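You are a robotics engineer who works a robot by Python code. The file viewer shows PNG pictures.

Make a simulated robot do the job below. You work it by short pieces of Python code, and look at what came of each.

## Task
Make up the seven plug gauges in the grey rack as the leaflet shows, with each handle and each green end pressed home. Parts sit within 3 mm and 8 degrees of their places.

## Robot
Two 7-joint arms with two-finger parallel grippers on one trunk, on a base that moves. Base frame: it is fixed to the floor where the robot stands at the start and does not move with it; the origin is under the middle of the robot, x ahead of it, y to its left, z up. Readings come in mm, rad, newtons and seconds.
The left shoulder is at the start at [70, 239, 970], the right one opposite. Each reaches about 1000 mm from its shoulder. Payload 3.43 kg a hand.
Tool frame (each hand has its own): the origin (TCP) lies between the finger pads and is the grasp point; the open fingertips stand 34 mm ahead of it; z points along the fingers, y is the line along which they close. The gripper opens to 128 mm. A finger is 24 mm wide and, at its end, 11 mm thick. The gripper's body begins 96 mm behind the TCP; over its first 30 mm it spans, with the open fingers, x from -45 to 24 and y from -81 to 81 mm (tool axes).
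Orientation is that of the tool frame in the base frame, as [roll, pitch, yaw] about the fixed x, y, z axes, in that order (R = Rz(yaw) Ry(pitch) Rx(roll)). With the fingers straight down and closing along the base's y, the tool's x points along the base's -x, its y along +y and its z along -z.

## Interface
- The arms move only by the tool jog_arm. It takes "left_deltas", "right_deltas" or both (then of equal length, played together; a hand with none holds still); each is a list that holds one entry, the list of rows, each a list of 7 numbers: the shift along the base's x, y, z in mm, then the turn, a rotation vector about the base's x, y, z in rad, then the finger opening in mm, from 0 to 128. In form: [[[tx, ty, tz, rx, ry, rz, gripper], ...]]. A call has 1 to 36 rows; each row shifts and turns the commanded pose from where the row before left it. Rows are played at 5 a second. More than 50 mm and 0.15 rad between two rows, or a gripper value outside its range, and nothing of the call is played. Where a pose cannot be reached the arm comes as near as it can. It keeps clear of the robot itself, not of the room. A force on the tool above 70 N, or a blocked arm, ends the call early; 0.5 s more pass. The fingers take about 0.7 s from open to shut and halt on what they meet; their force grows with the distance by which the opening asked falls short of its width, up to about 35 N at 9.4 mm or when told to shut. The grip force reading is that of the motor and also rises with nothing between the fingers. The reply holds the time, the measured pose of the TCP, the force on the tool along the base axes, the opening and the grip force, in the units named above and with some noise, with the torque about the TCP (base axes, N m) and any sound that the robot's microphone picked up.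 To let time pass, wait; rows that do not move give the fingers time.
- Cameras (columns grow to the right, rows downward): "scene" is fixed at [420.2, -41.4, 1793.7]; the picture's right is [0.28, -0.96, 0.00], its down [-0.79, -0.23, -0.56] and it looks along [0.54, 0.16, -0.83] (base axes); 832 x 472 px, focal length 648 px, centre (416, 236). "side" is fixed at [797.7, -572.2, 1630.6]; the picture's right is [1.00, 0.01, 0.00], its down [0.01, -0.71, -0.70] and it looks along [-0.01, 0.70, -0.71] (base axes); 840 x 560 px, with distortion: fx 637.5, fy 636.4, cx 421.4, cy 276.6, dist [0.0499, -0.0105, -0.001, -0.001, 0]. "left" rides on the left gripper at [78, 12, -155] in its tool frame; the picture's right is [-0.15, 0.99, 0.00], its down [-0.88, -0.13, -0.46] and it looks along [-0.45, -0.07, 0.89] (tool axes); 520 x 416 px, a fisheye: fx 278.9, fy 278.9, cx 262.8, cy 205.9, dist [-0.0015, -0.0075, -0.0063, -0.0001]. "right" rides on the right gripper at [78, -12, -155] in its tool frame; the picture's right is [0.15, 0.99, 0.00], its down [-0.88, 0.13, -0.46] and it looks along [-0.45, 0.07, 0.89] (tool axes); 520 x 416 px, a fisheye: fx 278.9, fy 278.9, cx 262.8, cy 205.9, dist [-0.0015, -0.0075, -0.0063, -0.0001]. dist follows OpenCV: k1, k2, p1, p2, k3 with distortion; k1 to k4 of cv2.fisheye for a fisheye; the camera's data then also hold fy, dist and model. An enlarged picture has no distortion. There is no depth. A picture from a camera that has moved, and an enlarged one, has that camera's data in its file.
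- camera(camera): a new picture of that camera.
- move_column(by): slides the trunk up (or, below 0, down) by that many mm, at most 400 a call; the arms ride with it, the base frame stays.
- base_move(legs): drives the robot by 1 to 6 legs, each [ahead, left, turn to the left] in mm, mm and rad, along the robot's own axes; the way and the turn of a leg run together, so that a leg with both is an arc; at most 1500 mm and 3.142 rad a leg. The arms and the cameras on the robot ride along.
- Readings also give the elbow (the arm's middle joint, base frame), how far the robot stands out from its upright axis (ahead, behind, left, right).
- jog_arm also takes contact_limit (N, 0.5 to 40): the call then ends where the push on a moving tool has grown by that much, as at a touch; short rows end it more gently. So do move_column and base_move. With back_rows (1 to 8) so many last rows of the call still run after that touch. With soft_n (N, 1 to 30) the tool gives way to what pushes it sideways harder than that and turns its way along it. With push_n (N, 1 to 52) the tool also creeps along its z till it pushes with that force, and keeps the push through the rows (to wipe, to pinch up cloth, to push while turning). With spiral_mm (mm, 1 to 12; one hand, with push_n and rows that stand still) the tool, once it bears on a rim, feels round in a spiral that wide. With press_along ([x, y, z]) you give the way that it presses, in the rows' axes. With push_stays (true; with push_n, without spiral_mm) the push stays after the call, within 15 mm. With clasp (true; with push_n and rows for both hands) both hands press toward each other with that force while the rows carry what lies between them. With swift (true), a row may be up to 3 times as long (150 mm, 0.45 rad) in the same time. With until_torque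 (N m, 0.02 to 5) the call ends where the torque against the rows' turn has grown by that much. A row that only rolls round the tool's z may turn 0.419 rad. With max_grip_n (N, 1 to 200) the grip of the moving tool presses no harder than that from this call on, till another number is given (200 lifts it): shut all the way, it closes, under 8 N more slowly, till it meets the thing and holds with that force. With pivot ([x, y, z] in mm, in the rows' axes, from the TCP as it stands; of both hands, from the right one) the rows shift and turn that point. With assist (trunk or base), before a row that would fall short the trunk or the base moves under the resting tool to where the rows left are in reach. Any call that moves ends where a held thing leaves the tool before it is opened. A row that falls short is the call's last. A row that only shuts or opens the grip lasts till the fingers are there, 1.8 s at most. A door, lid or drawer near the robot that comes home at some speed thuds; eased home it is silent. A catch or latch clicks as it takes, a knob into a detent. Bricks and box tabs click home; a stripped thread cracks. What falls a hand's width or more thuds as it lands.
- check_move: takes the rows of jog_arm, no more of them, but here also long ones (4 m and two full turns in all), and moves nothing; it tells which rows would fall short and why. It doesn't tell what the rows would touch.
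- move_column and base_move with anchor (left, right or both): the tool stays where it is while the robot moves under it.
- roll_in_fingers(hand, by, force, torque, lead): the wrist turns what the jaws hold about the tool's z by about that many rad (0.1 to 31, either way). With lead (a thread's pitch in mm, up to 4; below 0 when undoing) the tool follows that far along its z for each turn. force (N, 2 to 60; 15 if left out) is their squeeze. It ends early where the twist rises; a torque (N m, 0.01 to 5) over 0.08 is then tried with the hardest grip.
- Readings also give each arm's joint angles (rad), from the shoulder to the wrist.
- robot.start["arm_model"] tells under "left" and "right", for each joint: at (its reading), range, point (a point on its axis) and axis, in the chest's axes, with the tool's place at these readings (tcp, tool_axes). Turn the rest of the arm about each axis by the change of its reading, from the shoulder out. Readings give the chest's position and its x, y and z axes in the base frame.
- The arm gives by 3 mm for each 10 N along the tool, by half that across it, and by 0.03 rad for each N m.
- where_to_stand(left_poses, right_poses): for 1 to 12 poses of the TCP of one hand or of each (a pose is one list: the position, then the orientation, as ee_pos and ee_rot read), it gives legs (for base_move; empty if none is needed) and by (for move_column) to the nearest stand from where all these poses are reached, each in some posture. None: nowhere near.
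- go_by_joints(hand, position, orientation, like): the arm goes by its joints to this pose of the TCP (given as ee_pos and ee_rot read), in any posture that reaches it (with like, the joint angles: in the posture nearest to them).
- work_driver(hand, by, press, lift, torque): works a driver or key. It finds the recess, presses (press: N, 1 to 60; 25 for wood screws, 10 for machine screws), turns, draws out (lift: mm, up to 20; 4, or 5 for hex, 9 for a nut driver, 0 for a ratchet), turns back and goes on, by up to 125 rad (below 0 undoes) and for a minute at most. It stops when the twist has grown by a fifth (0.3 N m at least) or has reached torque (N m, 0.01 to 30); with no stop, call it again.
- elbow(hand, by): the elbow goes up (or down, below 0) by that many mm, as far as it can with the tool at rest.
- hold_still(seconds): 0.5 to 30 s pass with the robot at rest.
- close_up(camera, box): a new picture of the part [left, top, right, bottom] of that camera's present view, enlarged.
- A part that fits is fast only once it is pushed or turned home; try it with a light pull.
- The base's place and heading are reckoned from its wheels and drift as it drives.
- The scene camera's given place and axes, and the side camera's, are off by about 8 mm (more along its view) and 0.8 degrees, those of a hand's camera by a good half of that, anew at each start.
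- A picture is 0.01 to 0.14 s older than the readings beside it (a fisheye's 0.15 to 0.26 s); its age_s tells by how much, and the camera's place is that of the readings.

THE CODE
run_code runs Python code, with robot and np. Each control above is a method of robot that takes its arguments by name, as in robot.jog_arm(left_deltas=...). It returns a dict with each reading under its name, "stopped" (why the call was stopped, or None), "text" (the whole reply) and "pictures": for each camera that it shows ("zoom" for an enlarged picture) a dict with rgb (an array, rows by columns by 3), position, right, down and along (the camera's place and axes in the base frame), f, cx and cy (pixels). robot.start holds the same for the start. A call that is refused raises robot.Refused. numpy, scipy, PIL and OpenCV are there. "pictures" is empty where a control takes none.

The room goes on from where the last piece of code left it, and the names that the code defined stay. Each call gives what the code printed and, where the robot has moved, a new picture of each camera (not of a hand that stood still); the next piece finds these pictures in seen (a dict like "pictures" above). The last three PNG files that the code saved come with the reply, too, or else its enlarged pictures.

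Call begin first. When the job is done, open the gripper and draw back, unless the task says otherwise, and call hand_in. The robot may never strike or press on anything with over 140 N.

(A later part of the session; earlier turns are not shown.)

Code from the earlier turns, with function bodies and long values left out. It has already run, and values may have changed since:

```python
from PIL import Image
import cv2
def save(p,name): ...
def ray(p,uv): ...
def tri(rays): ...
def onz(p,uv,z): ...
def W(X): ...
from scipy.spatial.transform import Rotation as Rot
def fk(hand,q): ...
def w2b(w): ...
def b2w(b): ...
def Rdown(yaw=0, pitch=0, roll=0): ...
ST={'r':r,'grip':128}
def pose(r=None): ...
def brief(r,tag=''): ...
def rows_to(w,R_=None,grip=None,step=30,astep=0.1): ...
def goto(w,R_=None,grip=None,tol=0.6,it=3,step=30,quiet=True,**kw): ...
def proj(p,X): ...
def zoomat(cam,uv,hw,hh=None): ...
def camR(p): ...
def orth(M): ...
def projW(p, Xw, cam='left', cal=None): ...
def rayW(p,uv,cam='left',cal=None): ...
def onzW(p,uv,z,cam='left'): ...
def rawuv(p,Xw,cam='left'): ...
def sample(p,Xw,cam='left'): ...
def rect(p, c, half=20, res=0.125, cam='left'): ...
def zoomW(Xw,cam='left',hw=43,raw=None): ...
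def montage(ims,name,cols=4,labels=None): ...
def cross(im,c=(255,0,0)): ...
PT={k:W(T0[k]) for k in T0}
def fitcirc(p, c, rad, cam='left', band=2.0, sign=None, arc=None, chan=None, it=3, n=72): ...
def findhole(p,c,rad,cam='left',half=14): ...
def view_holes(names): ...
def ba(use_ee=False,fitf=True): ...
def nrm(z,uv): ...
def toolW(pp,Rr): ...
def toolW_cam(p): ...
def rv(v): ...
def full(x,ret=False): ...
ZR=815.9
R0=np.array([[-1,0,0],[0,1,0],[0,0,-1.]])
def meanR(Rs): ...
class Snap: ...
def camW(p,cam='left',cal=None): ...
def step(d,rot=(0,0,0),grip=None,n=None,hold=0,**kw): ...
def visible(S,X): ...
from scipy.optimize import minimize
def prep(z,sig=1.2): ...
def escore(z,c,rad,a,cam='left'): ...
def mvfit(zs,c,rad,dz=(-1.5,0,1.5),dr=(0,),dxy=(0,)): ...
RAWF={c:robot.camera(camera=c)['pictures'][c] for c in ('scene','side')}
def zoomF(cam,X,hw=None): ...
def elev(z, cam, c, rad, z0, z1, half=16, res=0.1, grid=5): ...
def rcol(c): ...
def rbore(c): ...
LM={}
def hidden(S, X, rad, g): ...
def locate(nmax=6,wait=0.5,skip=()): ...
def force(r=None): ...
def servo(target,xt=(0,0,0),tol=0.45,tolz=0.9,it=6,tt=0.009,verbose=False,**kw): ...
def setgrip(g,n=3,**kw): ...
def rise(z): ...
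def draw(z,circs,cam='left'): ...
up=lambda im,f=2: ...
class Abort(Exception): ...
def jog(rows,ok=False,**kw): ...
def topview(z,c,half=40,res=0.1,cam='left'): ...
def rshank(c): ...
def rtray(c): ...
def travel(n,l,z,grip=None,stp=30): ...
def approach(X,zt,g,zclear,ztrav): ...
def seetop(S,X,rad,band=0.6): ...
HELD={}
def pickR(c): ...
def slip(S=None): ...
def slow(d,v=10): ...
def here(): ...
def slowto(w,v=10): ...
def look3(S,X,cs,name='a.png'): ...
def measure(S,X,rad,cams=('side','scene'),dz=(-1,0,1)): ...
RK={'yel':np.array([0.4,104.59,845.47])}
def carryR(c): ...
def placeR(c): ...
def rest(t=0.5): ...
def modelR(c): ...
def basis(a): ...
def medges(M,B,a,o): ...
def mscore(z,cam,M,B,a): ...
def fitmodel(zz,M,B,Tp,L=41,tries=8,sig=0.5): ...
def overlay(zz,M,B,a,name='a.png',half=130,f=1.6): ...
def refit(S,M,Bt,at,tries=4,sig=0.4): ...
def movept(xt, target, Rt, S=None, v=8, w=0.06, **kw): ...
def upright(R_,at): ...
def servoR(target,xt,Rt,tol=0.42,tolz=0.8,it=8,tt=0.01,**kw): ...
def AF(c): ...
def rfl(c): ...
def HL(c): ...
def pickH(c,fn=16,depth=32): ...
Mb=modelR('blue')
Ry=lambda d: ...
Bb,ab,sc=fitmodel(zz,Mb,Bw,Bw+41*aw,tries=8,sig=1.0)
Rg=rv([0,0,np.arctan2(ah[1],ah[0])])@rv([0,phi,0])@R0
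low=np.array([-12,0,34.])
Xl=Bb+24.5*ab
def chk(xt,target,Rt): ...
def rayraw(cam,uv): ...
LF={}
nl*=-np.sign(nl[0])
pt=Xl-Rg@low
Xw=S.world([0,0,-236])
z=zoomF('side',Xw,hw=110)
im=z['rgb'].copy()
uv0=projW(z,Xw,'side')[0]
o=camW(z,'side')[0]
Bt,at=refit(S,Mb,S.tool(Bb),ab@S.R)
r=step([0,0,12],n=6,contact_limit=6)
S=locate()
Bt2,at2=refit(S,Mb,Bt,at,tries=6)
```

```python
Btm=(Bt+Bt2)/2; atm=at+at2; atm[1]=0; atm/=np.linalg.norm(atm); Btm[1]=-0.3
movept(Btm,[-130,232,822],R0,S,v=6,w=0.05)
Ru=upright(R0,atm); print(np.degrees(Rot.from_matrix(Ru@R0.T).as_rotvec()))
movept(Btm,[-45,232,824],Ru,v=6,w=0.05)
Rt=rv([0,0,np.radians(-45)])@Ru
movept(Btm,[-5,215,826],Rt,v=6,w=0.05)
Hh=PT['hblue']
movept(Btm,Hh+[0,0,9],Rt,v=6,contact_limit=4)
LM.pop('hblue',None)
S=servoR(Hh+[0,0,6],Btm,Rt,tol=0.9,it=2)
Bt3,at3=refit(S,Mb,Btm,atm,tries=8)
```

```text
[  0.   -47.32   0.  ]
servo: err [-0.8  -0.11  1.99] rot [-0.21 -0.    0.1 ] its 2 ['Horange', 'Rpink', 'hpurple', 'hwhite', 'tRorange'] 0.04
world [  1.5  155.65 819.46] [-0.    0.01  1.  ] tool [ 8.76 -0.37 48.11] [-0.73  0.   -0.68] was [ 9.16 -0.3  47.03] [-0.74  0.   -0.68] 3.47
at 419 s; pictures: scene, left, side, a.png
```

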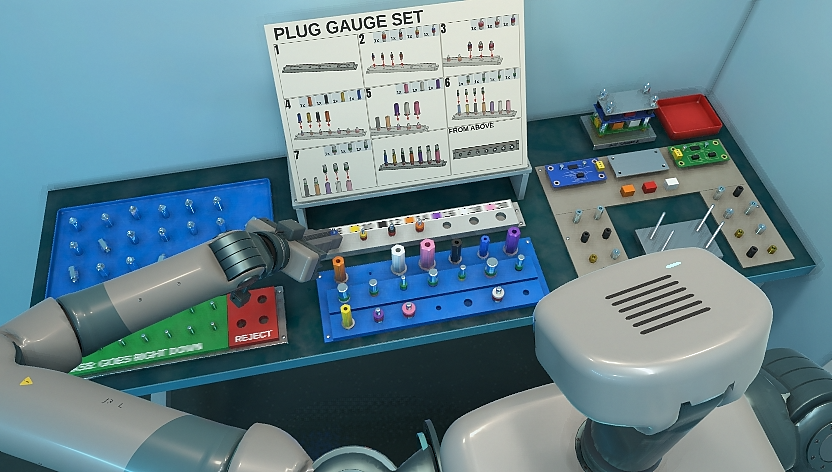

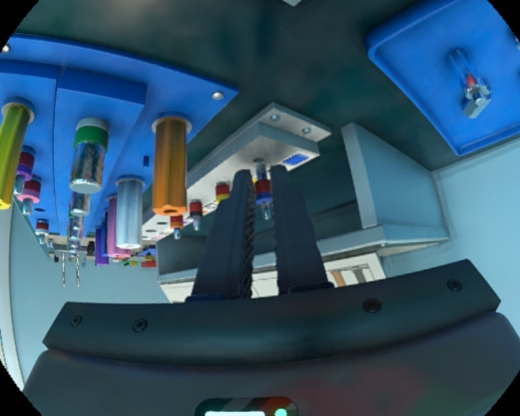

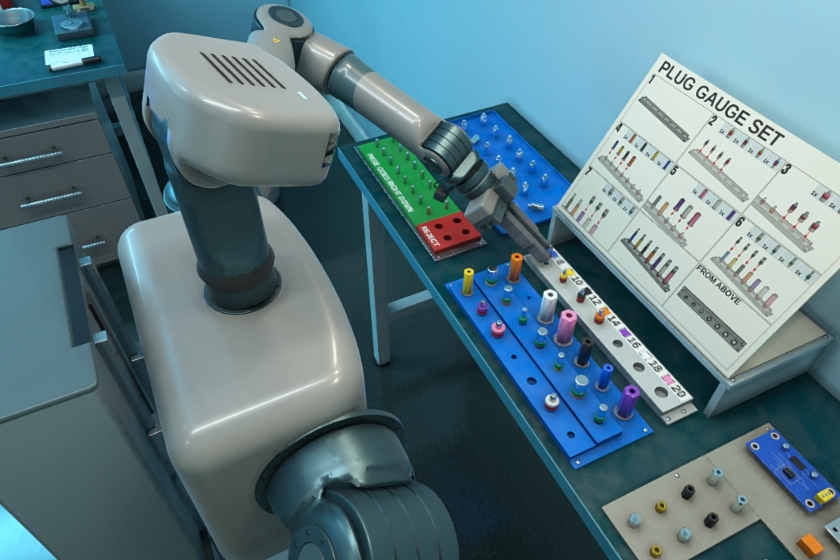

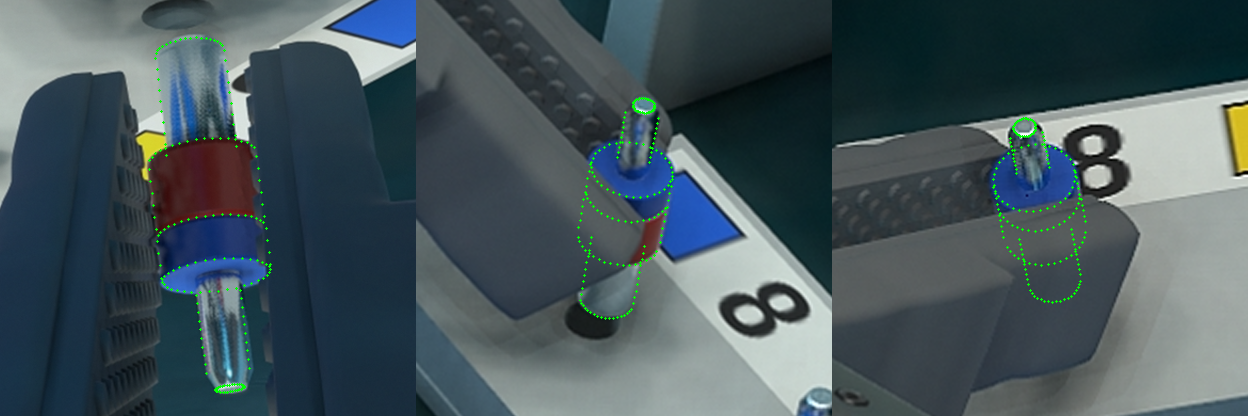

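```python
def fixedfit(M,B,a,span=1.5):
    mid=B+a*20; zz=[(zoomF('side',mid),'side'),(zoomF('scene',mid),'scene')]
    f=lambda x:-sum(mscore(z,cm,M,x,a) for z,cm in zz)
    g=np.arange(-span,span+.01,0.75); st=sorted([B+np.array([i,j,k]) for i in g for j in g for k in g],key=f)
    qs=[minimize(f,x,method='Nelder-Mead',options={'initial_simplex':np.vstack([x,x+np.eye(3)*0.4]),'xatol':0.02,'fatol':0.003}) for x in st[:2]]
    q=min(qs,key=lambda q:q.fun); return q.x,-q.fun/2,zz
Bw=np.array([1.5,155.65,819.46])
for i in range(9):
    e=Hh+[0,0,1.8]-Bw
    if i and np.hypot(*e[:2])<0.4 and abs(e[2])<0.9: break
    d=e*(0.75); step(d); rest(); aw=toolW(*pose())[1]@at3
    Bw,sc,zz=fixedfit(Mb,Bw+d,aw); print(Bw,aw,round(sc,2))
if np.hypot(*(Hh-Bw)[:2])<0.5:
    z0=here()[2]; r=step([0,0,-(Bw[2]-ZR)-5.5],n=8,contact_limit=3.5,ok=True); rest(); print(r['stopped'],force())
    Bw,sc,zz=fixedfit(Mb,Bw+[0,0,here()[2]-z0],aw); print('now',Bw,sc)
overlay(zz,Mb,Bw,aw)
```

```text
[  0.51 156.68 818.01] [-0.    0.01  1.  ] 3.31
[  0.2  156.55 818.  ] [-0.    0.01  1.  ] 3.3
None [ 0.67 -0.45  0.1 ]
now [  0.   156.21 811.18] 3.1228149710522937
at 423 s; pictures: scene, left, side, a.png
```

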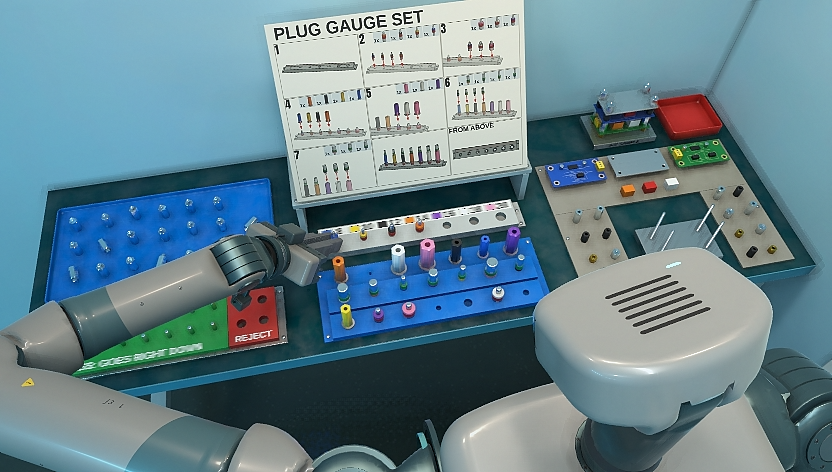

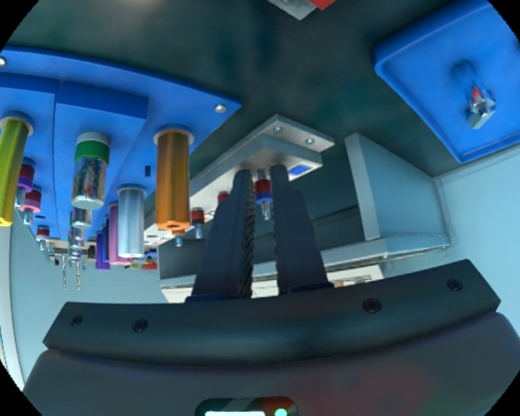

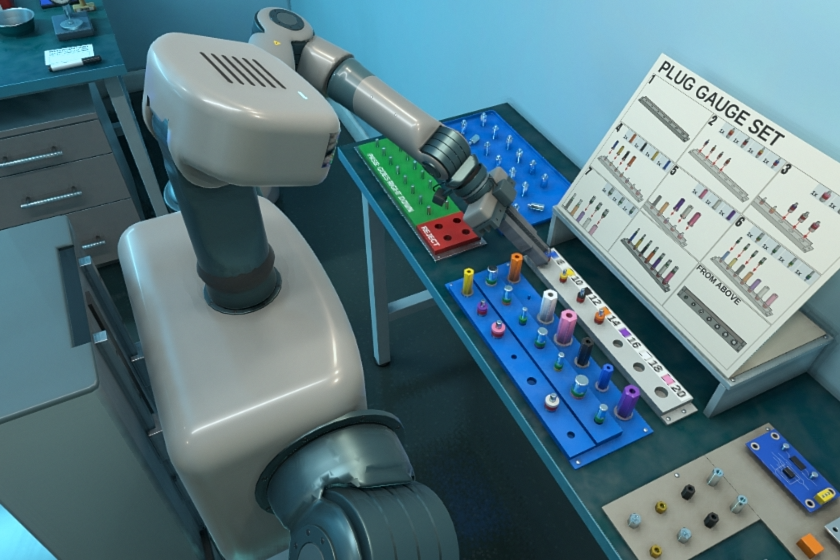

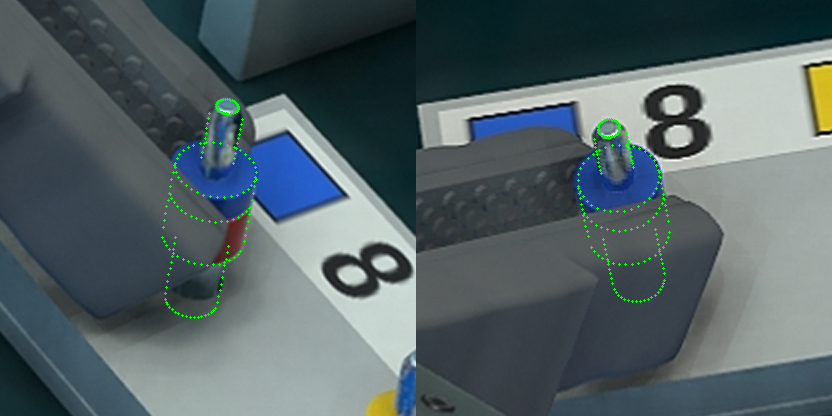

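```python
r=step([0,0,-1.5],n=2,contact_limit=3,ok=True)
jog([[0]*6+[16]]*3+[[0]*6+[22]]*3); rest(1)
slow([-12,12,35],v=8)
movept([0,0,0],[-10,170,915],R0,v=15,w=0.08); setgrip(50,3); goto([0,150,905],it=0)
c='blue'; S=locate(); X,rd,sc=measure(S,np.r_[Hh[:2],845.5],rshank(c)); print(c,'stands',X,rd,sc); RK[c]=X; LM['S'+c]=(X,rd)
look3(S,Hh+[0,0,10],[])
```

```text
blue stands [  0.07 156.47 845.31] 1.7801732536937942 [4.54 4.81 5.24]
at 435 s; pictures: scene, left, side, a.png
```

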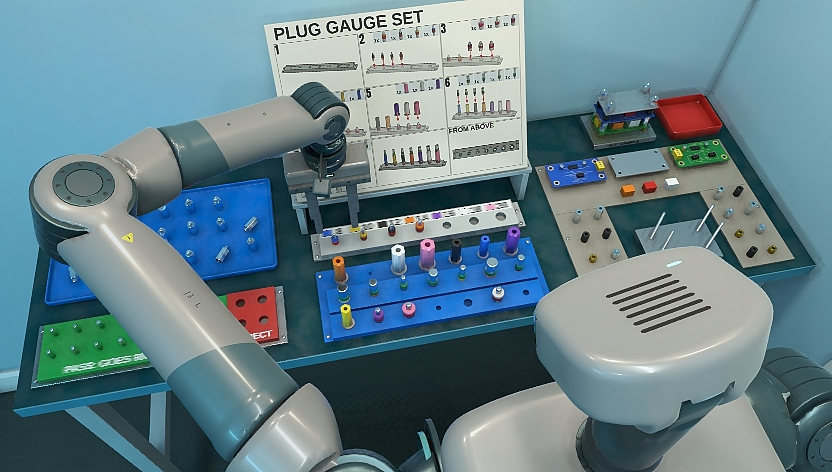

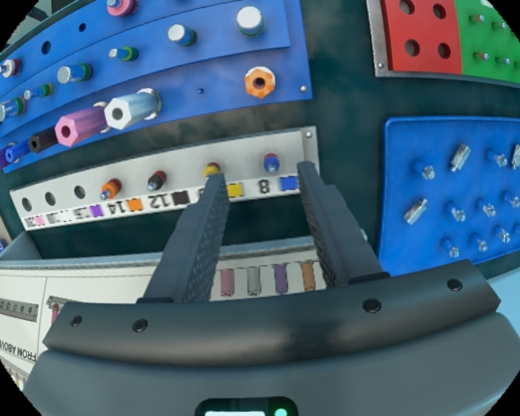

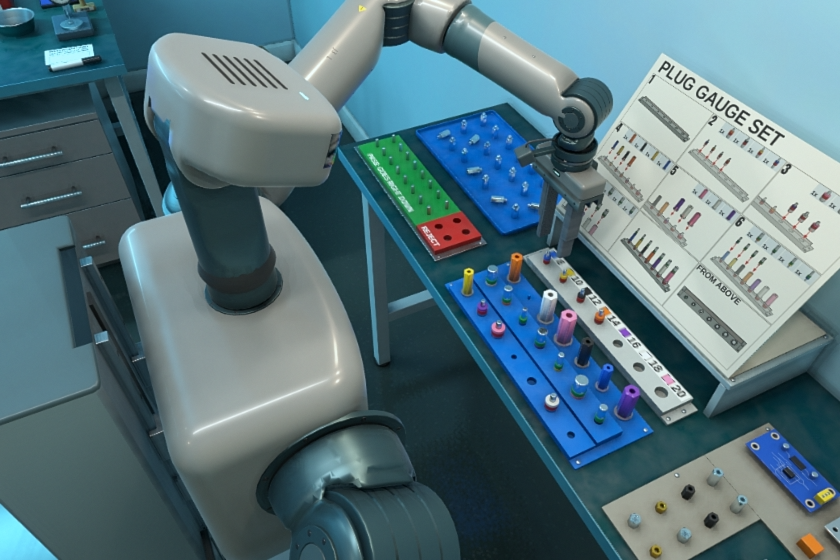

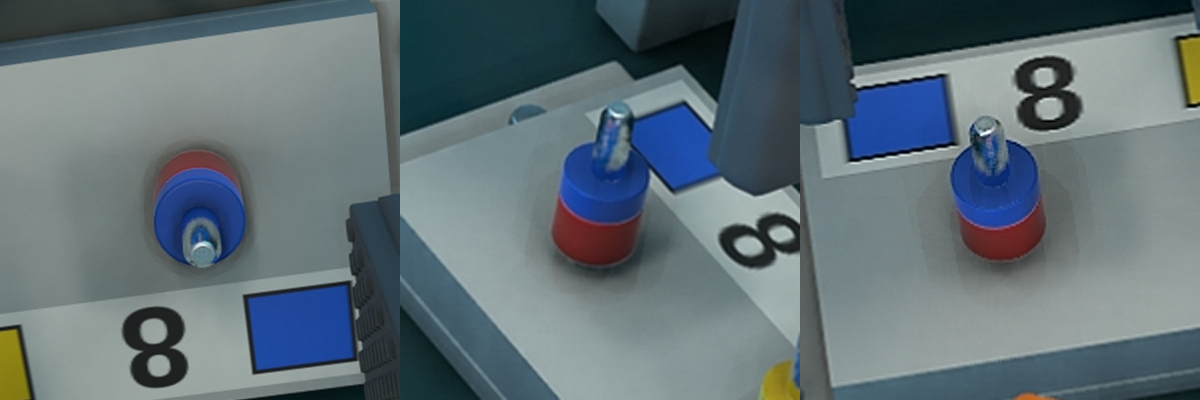

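```python
def pickR(c):
    X=PT['R'+c]; approach(X,852.0,2*rcol(c)+14,886,915); LM.pop('R'+c,None)
    r=setgrip(0,8,max_grip_n=16); brief(r,'gripped'); S=locate()
    ct,rd,q,z=seetop(S,X,rshank(c),0.4); top=S.tool(ct); tip=S.tool(ct-[0,0,41]); tip[1]=top[1]
    HELD.update(c=c,top=top,tip=tip,rad=rshank(c)); print('top',top,'tip',tip,round(rd,2),q)
def carryR(c,zc=922):
    LM['tR'+c]=(np.r_[-165.35,PT['R'+c][1],812.0],rtray(c))
    step([0,0,12],n=6,contact_limit=10)
    p=here(); slowto([p[0],p[1],zc],8); slowto([0,p[1],zc],8)
    Hh=PT['h'+c]; slowto([0,p[1],902],8); slowto([0,Hh[1],902],8); slowto([0,Hh[1],HELD['tip'][2]+ZR+7],8); rest()
    d,z=slip()
    if np.linalg.norm(d)>0.7: raise Abort('shifted')
c='purple'; pickR(c); carryR(c,912); S=placeR(c)
save(zoomF('side',PT['hpurple']+[0,0,10]),'a.png')
```

```text
servo: err [-0.75 -0.24 -0.75] tilt [-0.3  -0.12 -0.01] its 0 n 6 0.04
servo: err [-0.54  0.12 -0.32] tilt [-0.24 -0.16  0.01] its 1 n 6 0.05
gripped w [-165.48  102.76  853.5 ] rot(deg) [-0.32 -0.46 -0.22] F [1.3  1.02 2.3 ] M [ 0.01 -0.04  0.04] open 17.1 gf 13.9 stop None
top [-0.   -0.26  8.79] tip [ 0.4  -0.26 49.79] 3.26 0.8472222222222222
shift in fingers [ 0.07  0.01 -0.  ] 3.23 0.86 open 17.1
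servo: err [ 0.15  0.06 -0.42] tilt [-0.25 -0.36 -0.02] its 5 n 6 0.06
tip [ -0.65 -52.22 804.63] F [ 0.22 -1.12  0.  ] True
purple stands [ -0.37 -51.83 845.6 ] 3.3987469832910167 [4.41 5.79 4.8 ]
at 477 s; pictures: scene, left, side, a.png
```

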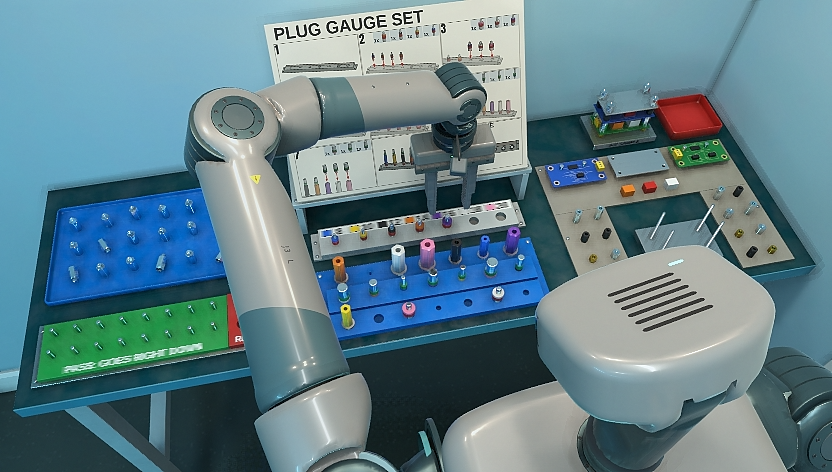

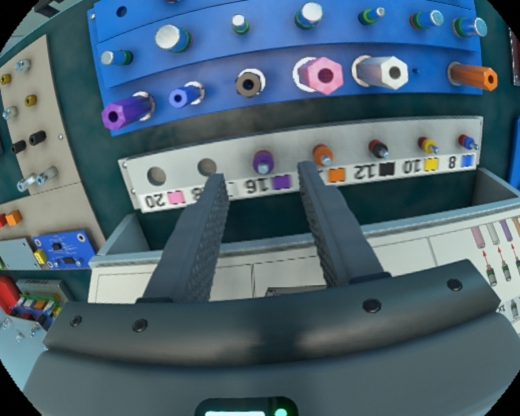

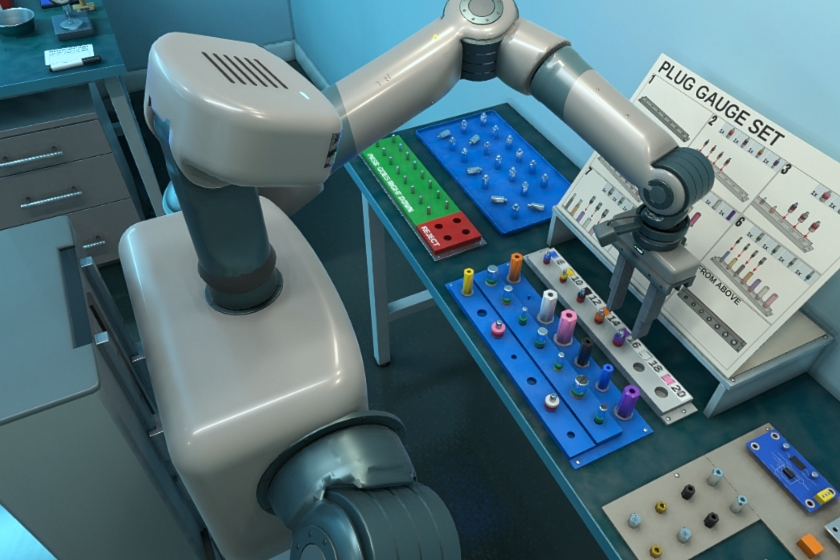

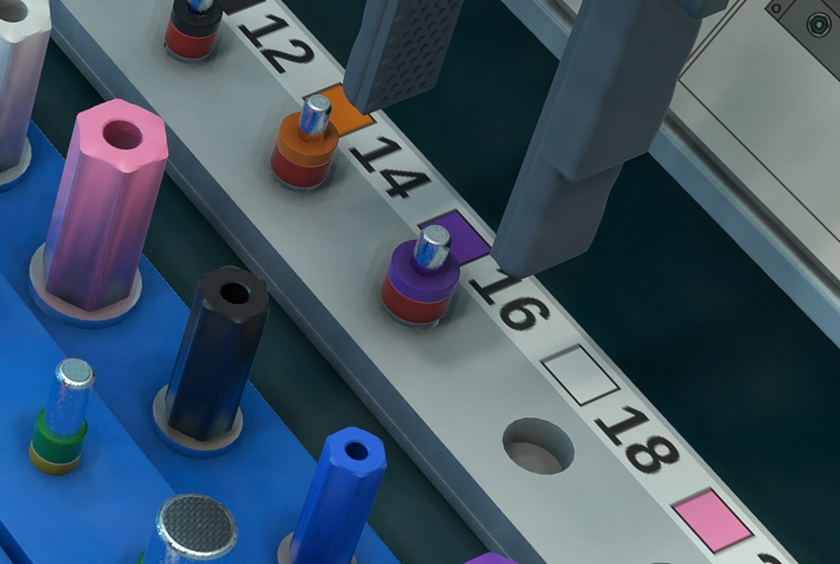

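```python
c='white'; pickR(c); carryR(c,913); S=placeR(c)
c='pink'; pickR(c); carryR(c,923); S=placeR(c)
save(zoomF('side',PT['horange']+[0,0,10],hw=130),'a.png')
```

```text
servo: err [-0.36 -0.12 -0.7 ] tilt [0.05 0.08 0.05] its 1 n 6 0.04
servo: err [-0.15  0.03 -0.29] tilt [0.04 0.04 0.02] its 1 n 6 0.02
gripped w [-164.37 -103.68  851.8 ] rot(deg) [0.03 0.29 0.07] F [0.4  0.13 0.9 ] M [ 0.01  0.04 -0.04] open 19.4 gf 14.0 stop None
top [-0.01 -0.14  8.07] tip [-0.21 -0.14 49.06] 3.62 0.5972222222222222
shift in fingers [ 0.05  0.02 -0.  ] 3.64 0.86 open 19.4
servo: err [ 0.13 -0.26 -0.33] tilt [ 0.14 -0.1   0.05] its 3 n 6 0.06
tip [  -0.18 -103.98  804.65] F [-0.14 -0.72  0.7 ] True
white stands [  -0.49 -103.96  845.68] 3.7178325103415624 [3.86 4.65 5.42]
servo: err [ 0.35 -0.19  0.05] tilt [ 0.13 -0.32 -0.02] its 1 n 6 0.04
servo: err [-0.21  0.33  0.23] tilt [ 0.18 -0.3   0.02] its 2 n 6 0.04
gripped w [-164.6    51.46  852.7 ] rot(deg) [ 0.15 -0.06  0.01] F [ 0.09  0.63 -0.8 ] M [ 0.02 -0.03  0.03] open 21.7 gf 13.6 stop None
top [-0.31 -0.06  8.6 ] tip [-0.2  -0.06 49.6 ] 4.08 0.8194444444444444
shift in fingers [-0.04 -0.04 -0.  ] 4.05 0.88 open 21.7
servo: err [-0.01 -0.11 -0.65] tilt [ 0.19 -0.18 -0.04] its 3 n 4 0.06
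tip [  -0.37 -156.36  804.4 ] F [ 0.22 -0.22  0.3 ] True
pink stands [  -0.48 -156.34  845.66] 4.13010823367867 [4.88 5.37 6.08]
at 556 s; pictures: scene, left, side, a.png
```

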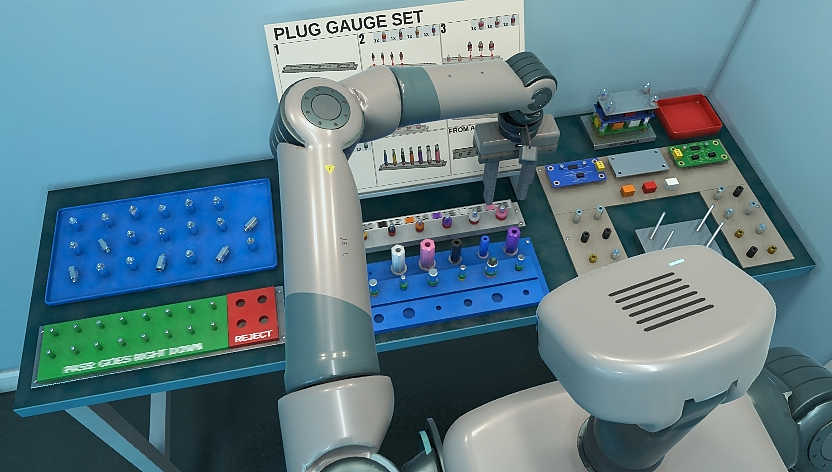

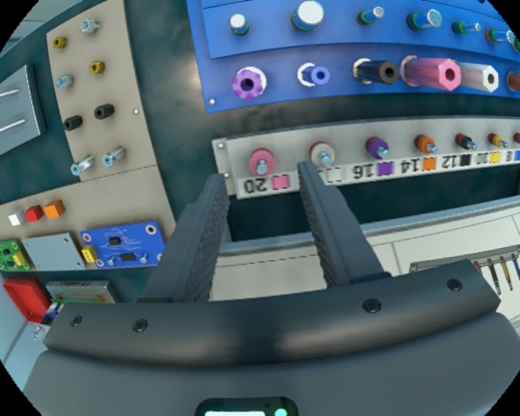

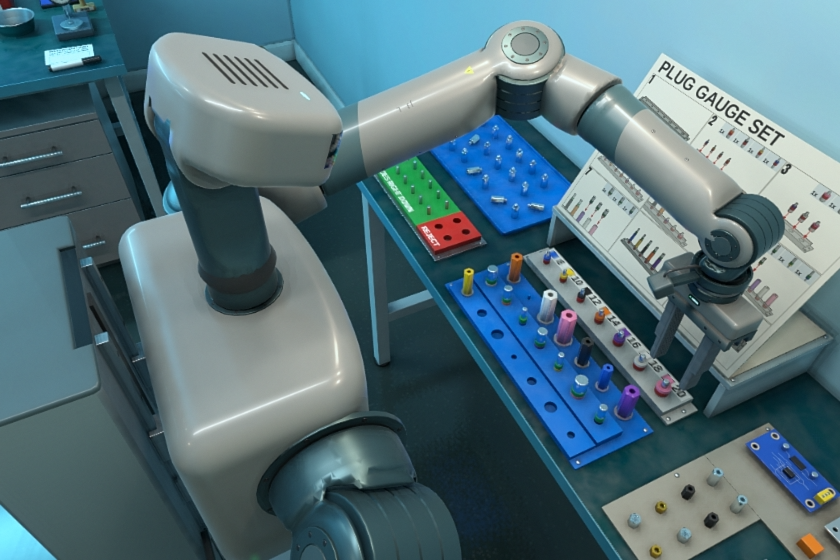

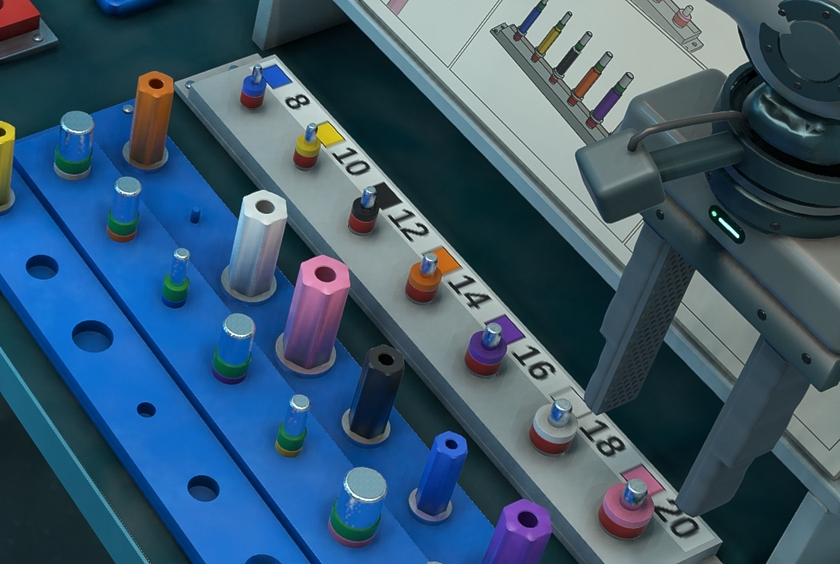

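```python
def carryH(c,zb=854):
    step([0,0,12],n=6,contact_limit=8)
    zc=zb+HELD['tip'][2]; p=here(); slowto([p[0],p[1],zc],8); 
    T=RK[c]; slowto([T[0],p[1],zc],8); 
    if zb>856: zc=854+HELD['tip'][2]; slowto([T[0],p[1],zc],8)
    slowto([T[0],T[1],zc],10); rest(); d,z=slip()
    if np.linalg.norm(d)>0.7: raise Abort('shifted')
def flange(S,c):
    X=S.world(HELD['tip']); out=[]
    for cm in ('left','side','scene'):
        z=S.zoom(X) if cm=='left' else zoomF(cm,X); o=camW(z,cm)[0]; ph=np.degrees(np.arctan2(o[1]-X[1],o[0]-X[0]))
        an=np.radians(np.linspace(ph-55,ph+55,30)); out.append((z,cm,an))
    f=lambda x:-sum(escore(z,X+[x[0],x[1],dz],rfl(c)-dr,an,cm) for z,cm,an in out for dz,dr in ((0.2,0.0),(4.1,0.05)))
    g=np.arange(-1.2,1.21,0.2); best=min([(a,b) for a in g for b in g],key=f); print('flange offset',np.array(best),round(-f(best)/6,2)); return np.array(best)
c='blue'; pickH(c); carryH(c); LM.pop('S'+c,None)
xt=HELD['tip']; S=servo(RK[c]+[0,0,2.0],xt,tol=0.4,it=8); flange(S,c); print(S.used)
look3(S,RK[c]+[0,0,5],[(S.world(xt),rfl(c),(0,255,0))])
```

```text
servo: err [ 0.71 -0.09  0.57] tilt [-0.06  0.15 -0.08] its 0 n 6 0.08
servo: err [-0.39 -0.12 -0.46] tilt [-0.01  0.12 -0.07] its 3 n 6 0.02
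gripped w [ -69.74 -104.17  859.  ] rot(deg) [0.15 0.   0.01] F [ 0.4  -0.31 -0.2 ] M [0.   0.03 0.03] open 13.3 gf 13.4 stop None
top [ 0.23 -0.05  2.51] tip [ 0.29 -0.05 54.31] 2.93 0.7222222222222222
shift in fingers [-0.06  0.1   0.  ] 2.89 0.75 open 13.3
servo: err [-0.31 -0.21 -0.73] tilt [ 0.05 -0.04 -0.  ] its 5 n 6 0.06
flange offset [-0. -0.] 4.02
['Syel', 'Sblack', 'Gwhite', 'Hwhite', 'Gorange', 'Gblue']
at 587 s; pictures: scene, left, side, a.png
```

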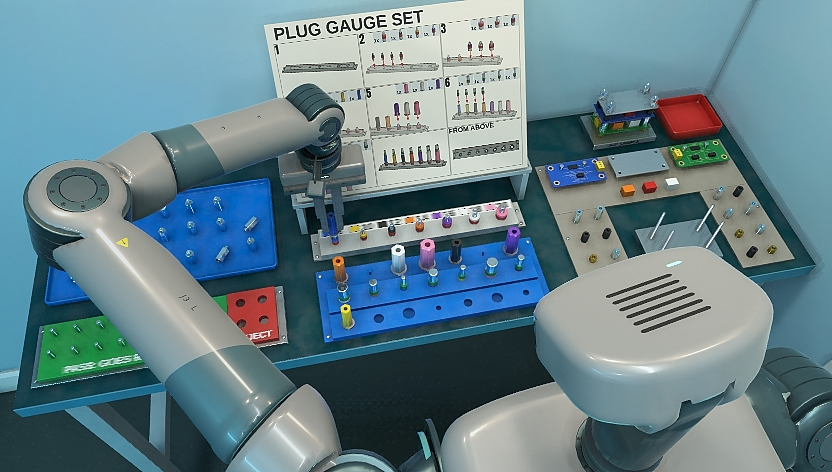

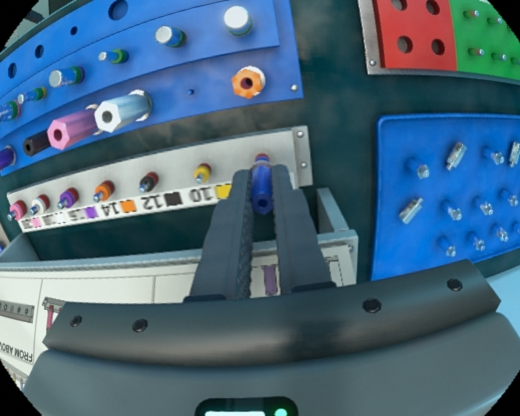

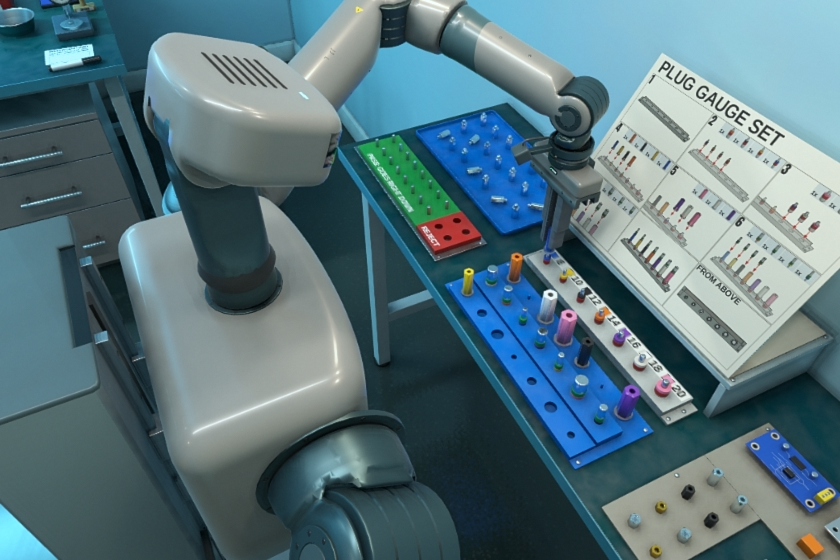

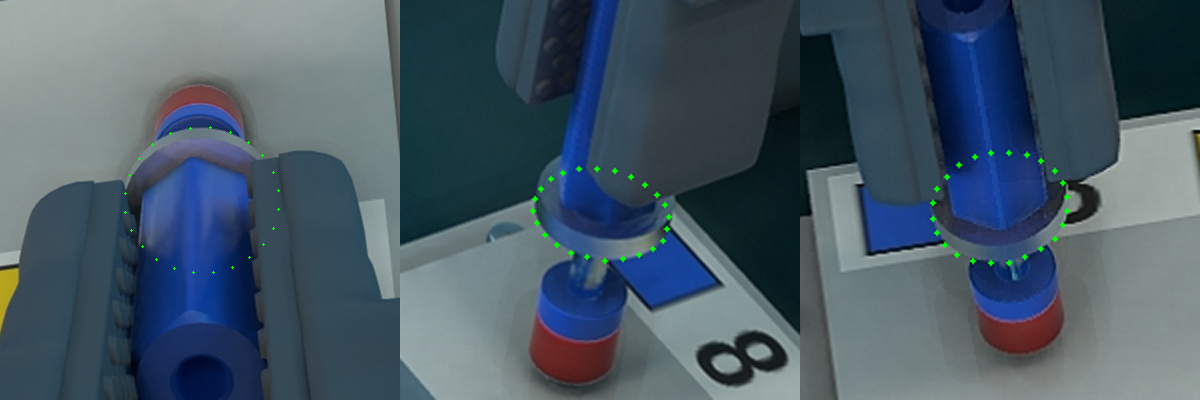

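```python
r=step([0,0,-20],n=20,contact_limit=5,ok=True); print([l for l in r['text'].split('\n') if not l.startswith(('left_j','right','left_el','trunk','robot','stands','chest','left j'))])
S=locate(); print('bottom',S.world(xt),force()); slip(S)
look3(S,RK[c]+[0,0,-5],[])
```

```text
SOUND heard snap
['time: 590.8', 'left_ee_pos: [1024.3, 265.7, 887.6]', 'left_ee_rot: [3.141, 0.0, -2.674]', 'left_contact_force: [0.1, -0.5, 0.2]', 'left_moment: [-0.02, -0.01, -0.02]', 'left_opening: 13.3', 'left_grip_force: 14.1', 'heard: snap', "stopped in row 19 (left hand): the force on the tool changed by as much as was asked; the commanded pose now lies on the row's line, as far along as the tool got"]
bottom [  0.31 156.2  833.04] [-1.7   0.41  0.6 ]
shift in fingers [-0.05  0.13  0.  ] 2.9 0.78 open 13.3
at 591 s; pictures: scene, left, side, a.png
```

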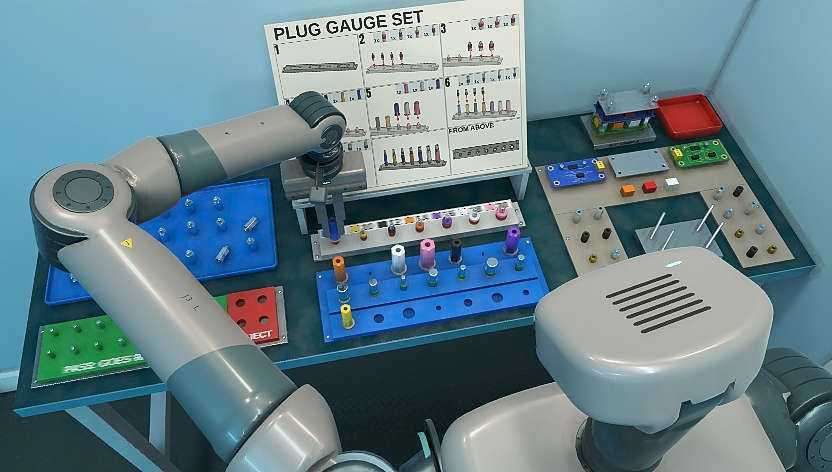

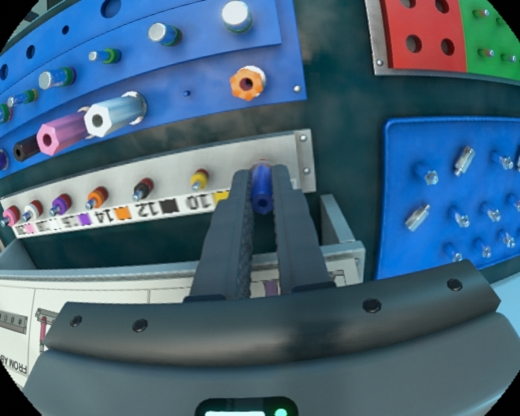

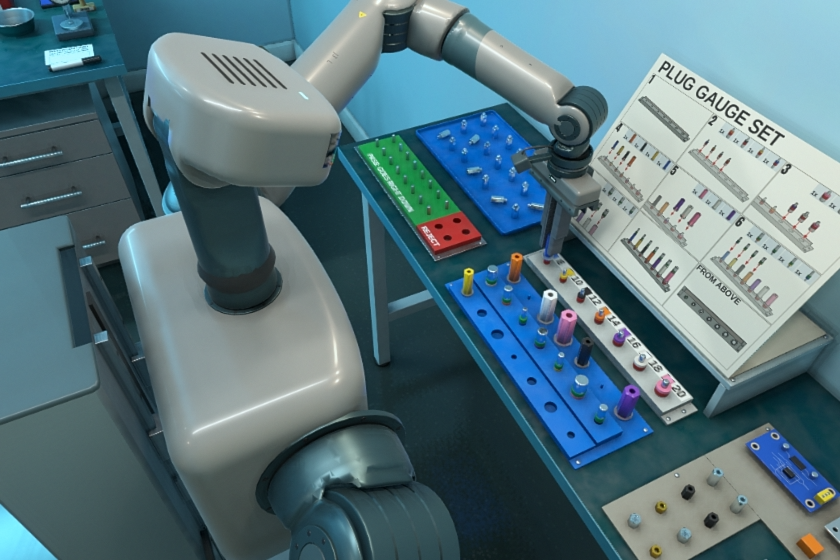

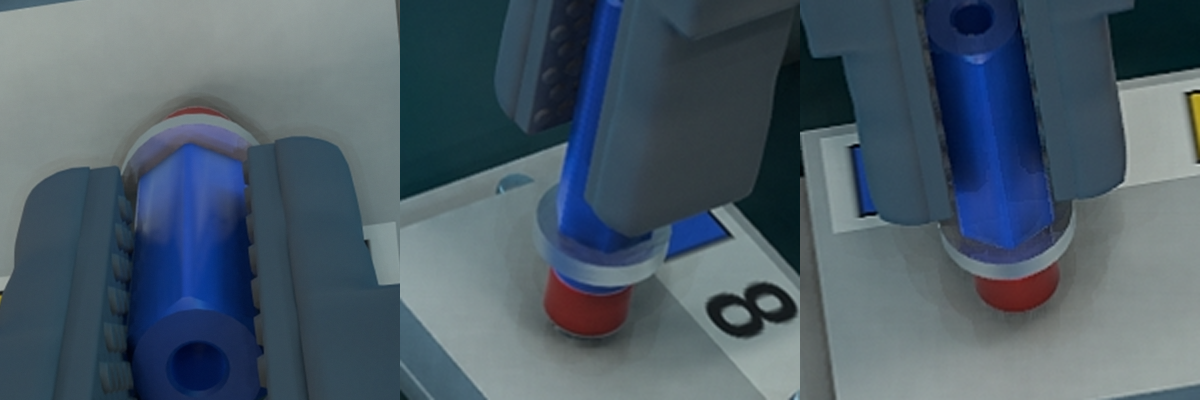

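```python
def redbottom(c,cam='side'):
    X=PT['h'+c]; z=zoomF(cam,X+[0,0,8]); o=camW(z,cam)[0]; u=o-X; u[2]=0; u/=np.linalg.norm(u); t=np.array([-u[1],u[0],0])
    rad={'blue':6.15,'yel':6.55}.get(c,rcol(c)); h=np.arange(812,834,0.1)
    P=X*[1,1,0]+u*rad+h[:,None,None]*np.array([0,0,1.])+np.linspace(-1,1,5)[None,:,None]*t
    I=sample(z,P,cam).mean(1); red=(I[:,0]-I[:,1])/(I.sum(1)+1); ok=red>0.5*red.max()
    return round(float(h[ok][0]),2) if red.max()>0.15 else None
def heard(r): return r.get('heard')
def press(n=12,dist=8):
    r=step([0,0,-dist],n=int(dist),contact_limit=n,ok=True); return r
print('red bottom before',redbottom(c))
r=press(12); brief(r,'pressed'); S=locate(); print('bottom',S.world(xt),force()); slip(S)
r=step([0,0,5],n=5,contact_limit=6,ok=True); S=locate(); print('pull: bottom',S.world(xt),force(),r['stopped'],'red bottom',redbottom(c))
look3(S,RK[c]+[0,0,-10],[])
```

```text
red bottom before 819.1
pressed w [  1.62 155.31 887.4 ] rot(deg) [0.15 0.17 0.01] F [-0.85  0.32 -0.1 ] M [-0.    0.04 -0.04] open 13.3 gf 14.1 stop stopped in row 8 (left hand): the force on the tool changed by as much as was asked; the commanded pose now lies on the row's line, as far along as the tool got
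bottom [  1.05 156.02 832.62] [-0.76 -0.18  0.7 ]
shift in fingers [-0.35  0.09 -0.  ] 2.9 0.85 open 13.3
pull: bottom [  0.53 156.42 837.21] [-1.12 -0.44 -0.7 ] None red bottom 823.9
at 596 s; pictures: scene, left, side, a.png
```

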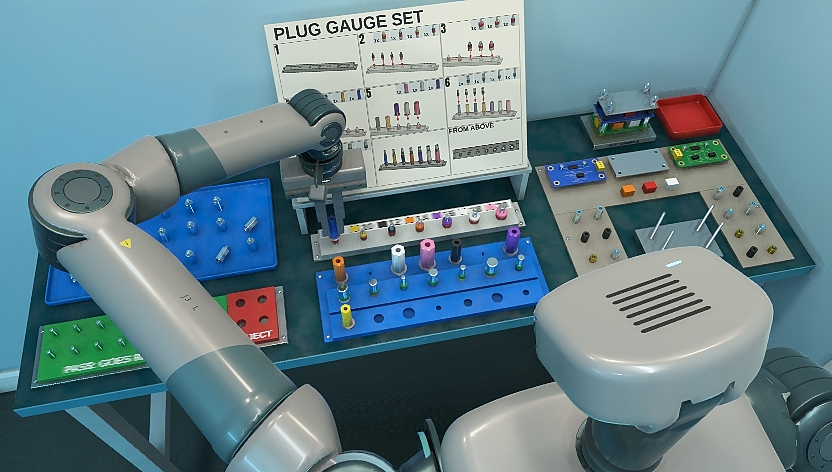

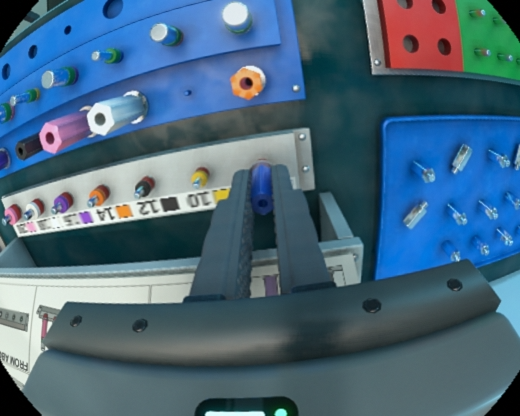

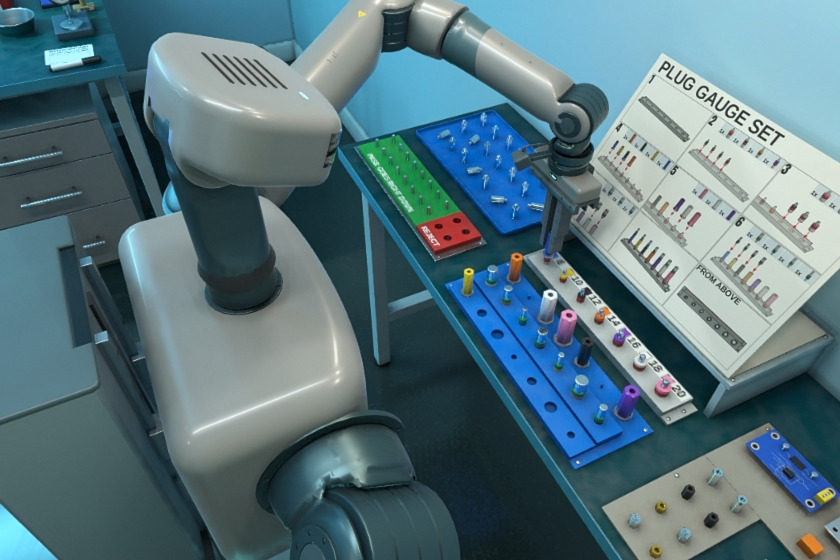

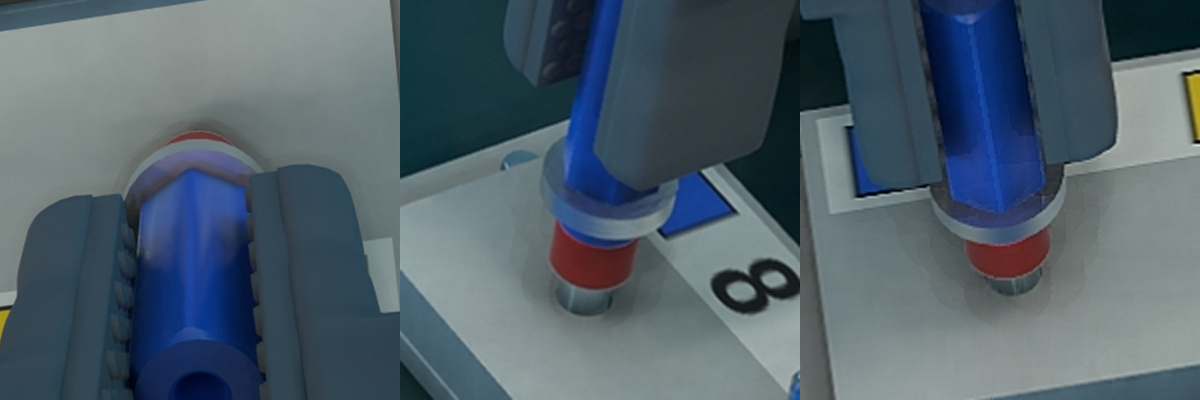

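```python
HT={}
def releaseH(c):
    r=step([0,0,-9],n=9,contact_limit=3.5,ok=True); assert r['stopped']
    rest(); rb=redbottom(c); print('set down, red bottom',rb)
    setgrip(AF(c)+14,5); step([0,0,40]); step([0,0,12],grip=56)
    S=locate(); X,rd,sc=measure(S,np.r_[RK[c][:2],832.55+HL(c)],rbore(c)); print(c,'handle top',X,'expected z',832.55+HL(c),round(rd,2),sc)
    HT[c]=X; LM['B'+c]=(X,rbore(c)); return S
def fitH(c):
    LM.pop('S'+c,None); xt=HELD['tip']
    S=servo(RK[c]+[0,0,2.0],xt,tol=0.42,it=8); off=flange(S,c)
    if np.linalg.norm(off)>0.35:
        xt=HELD['tip']=S.tool(S.world(xt)+[off[0],off[1],0]); S=servo(RK[c]+[0,0,2.0],xt,tol=0.42,it=8)
    rb0=redbottom(c)
    r=step([0,0,-21],n=21,contact_limit=6,ok=True); snapped=heard(r)
    S=locate(); b=S.world(xt); print('bottom',b,force(),'snap',snapped)
    if b[2]>836: look3(S,RK[c]+[0,0,-5],[]); raise Abort('handle not down')
    r=press(9); snapped=snapped or heard(r)
    if not snapped: look3(S,RK[c]+[0,0,-5],[]); raise Abort('no snap')
    r=step([0,0,4.5],n=5,contact_limit=6,ok=True); rest(); rb=redbottom(c); print('pull test: red bottom',rb0,'->',rb,force())
    if rb is None or rb<821: look3(S,RK[c]+[0,0,-5],[]); raise Abort('red end did not follow')
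    return releaseH(c)
releaseH('blue')
def pickH(c,fn=16,depth=32,ztrav=935):
    X=PT['H'+c]; LM.pop('H'+c,None); zt=X[2]-depth+34
    approach(X,zt,AF(c)+15,X[2]+42,ztrav)
    r=setgrip(0,8,max_grip_n=fn); brief(r,'gripped'); S=locate()
    ct,rd,q,z=seetop(S,X,rbore(c),0.4); top=S.tool(ct); tip=S.tool(ct-[0,0,HL(c)]); tip[1]=top[1]
    HELD.update(c=c,top=top,tip=tip,rad=rbore(c)); print('top',top,'tip',tip,round(rd,2),q); return z
c='yel'; pickH(c)
step([0,0,8],n=4,contact_limit=8); zc=861+HELD['tip'][2]; p=here(); slowto([p[0],p[1],zc],8); slowto([-117,104.5,zc],8); slowto([RK[c][0],RK[c][1],zc],8); slowto([RK[c][0],RK[c][1],zc-7],8); rest(); d,z=slip(); assert np.linalg.norm(d)<0.7
S=fitH(c)
save(zoomF('side',PT['hyel']+[0,0,30],hw=100),'a.png')
```

```text
set down, red bottom 818.9
blue handle top [ -0.59 156.24 885.14] expected z 884.3499999999999 2.78 [4.33 5.74 5.7 ]
servo: err [-0.27 -0.42  0.56] tilt [-0.08  0.21  0.02] its 1 n 6 0.03
servo: err [-0.39  0.44  0.36] tilt [-0.04  0.17  0.04] its 2 n 6 0.02
gripped w [-165.32  156.11  868.7 ] rot(deg) [-0.26  0.46 -0.16] F [ 0.72 -0.14 -0.3 ] M [-0.   -0.01  0.  ] open 15.0 gf 14.2 stop None
top [-0.13 -0.11  1.83] tip [-0.43 -0.11 55.63] 3.18 0.8472222222222222
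shift in fingers [-0.05  0.04 -0.  ] 3.19 0.86 open 15.0
servo: err [0.13 0.16 0.19] tilt [-0.22 -0.02  0.08] its 2 n 6 0.09
flange offset [-0. -0.] 4.23
SOUND heard snap
bottom [ -0.15 104.58 833.04] [-0.81 -0.04  0.  ] snap snap
pull test: red bottom 820.1 -> 823.9 [-0.45  0.23 -0.2 ]
set down, red bottom 819.4
yel handle top [  0.02 104.04 886.84] expected z 886.3499999999999 3.18 [5.37 6.59 6.49]
at 643 s; pictures: scene, left, side, a.png
```

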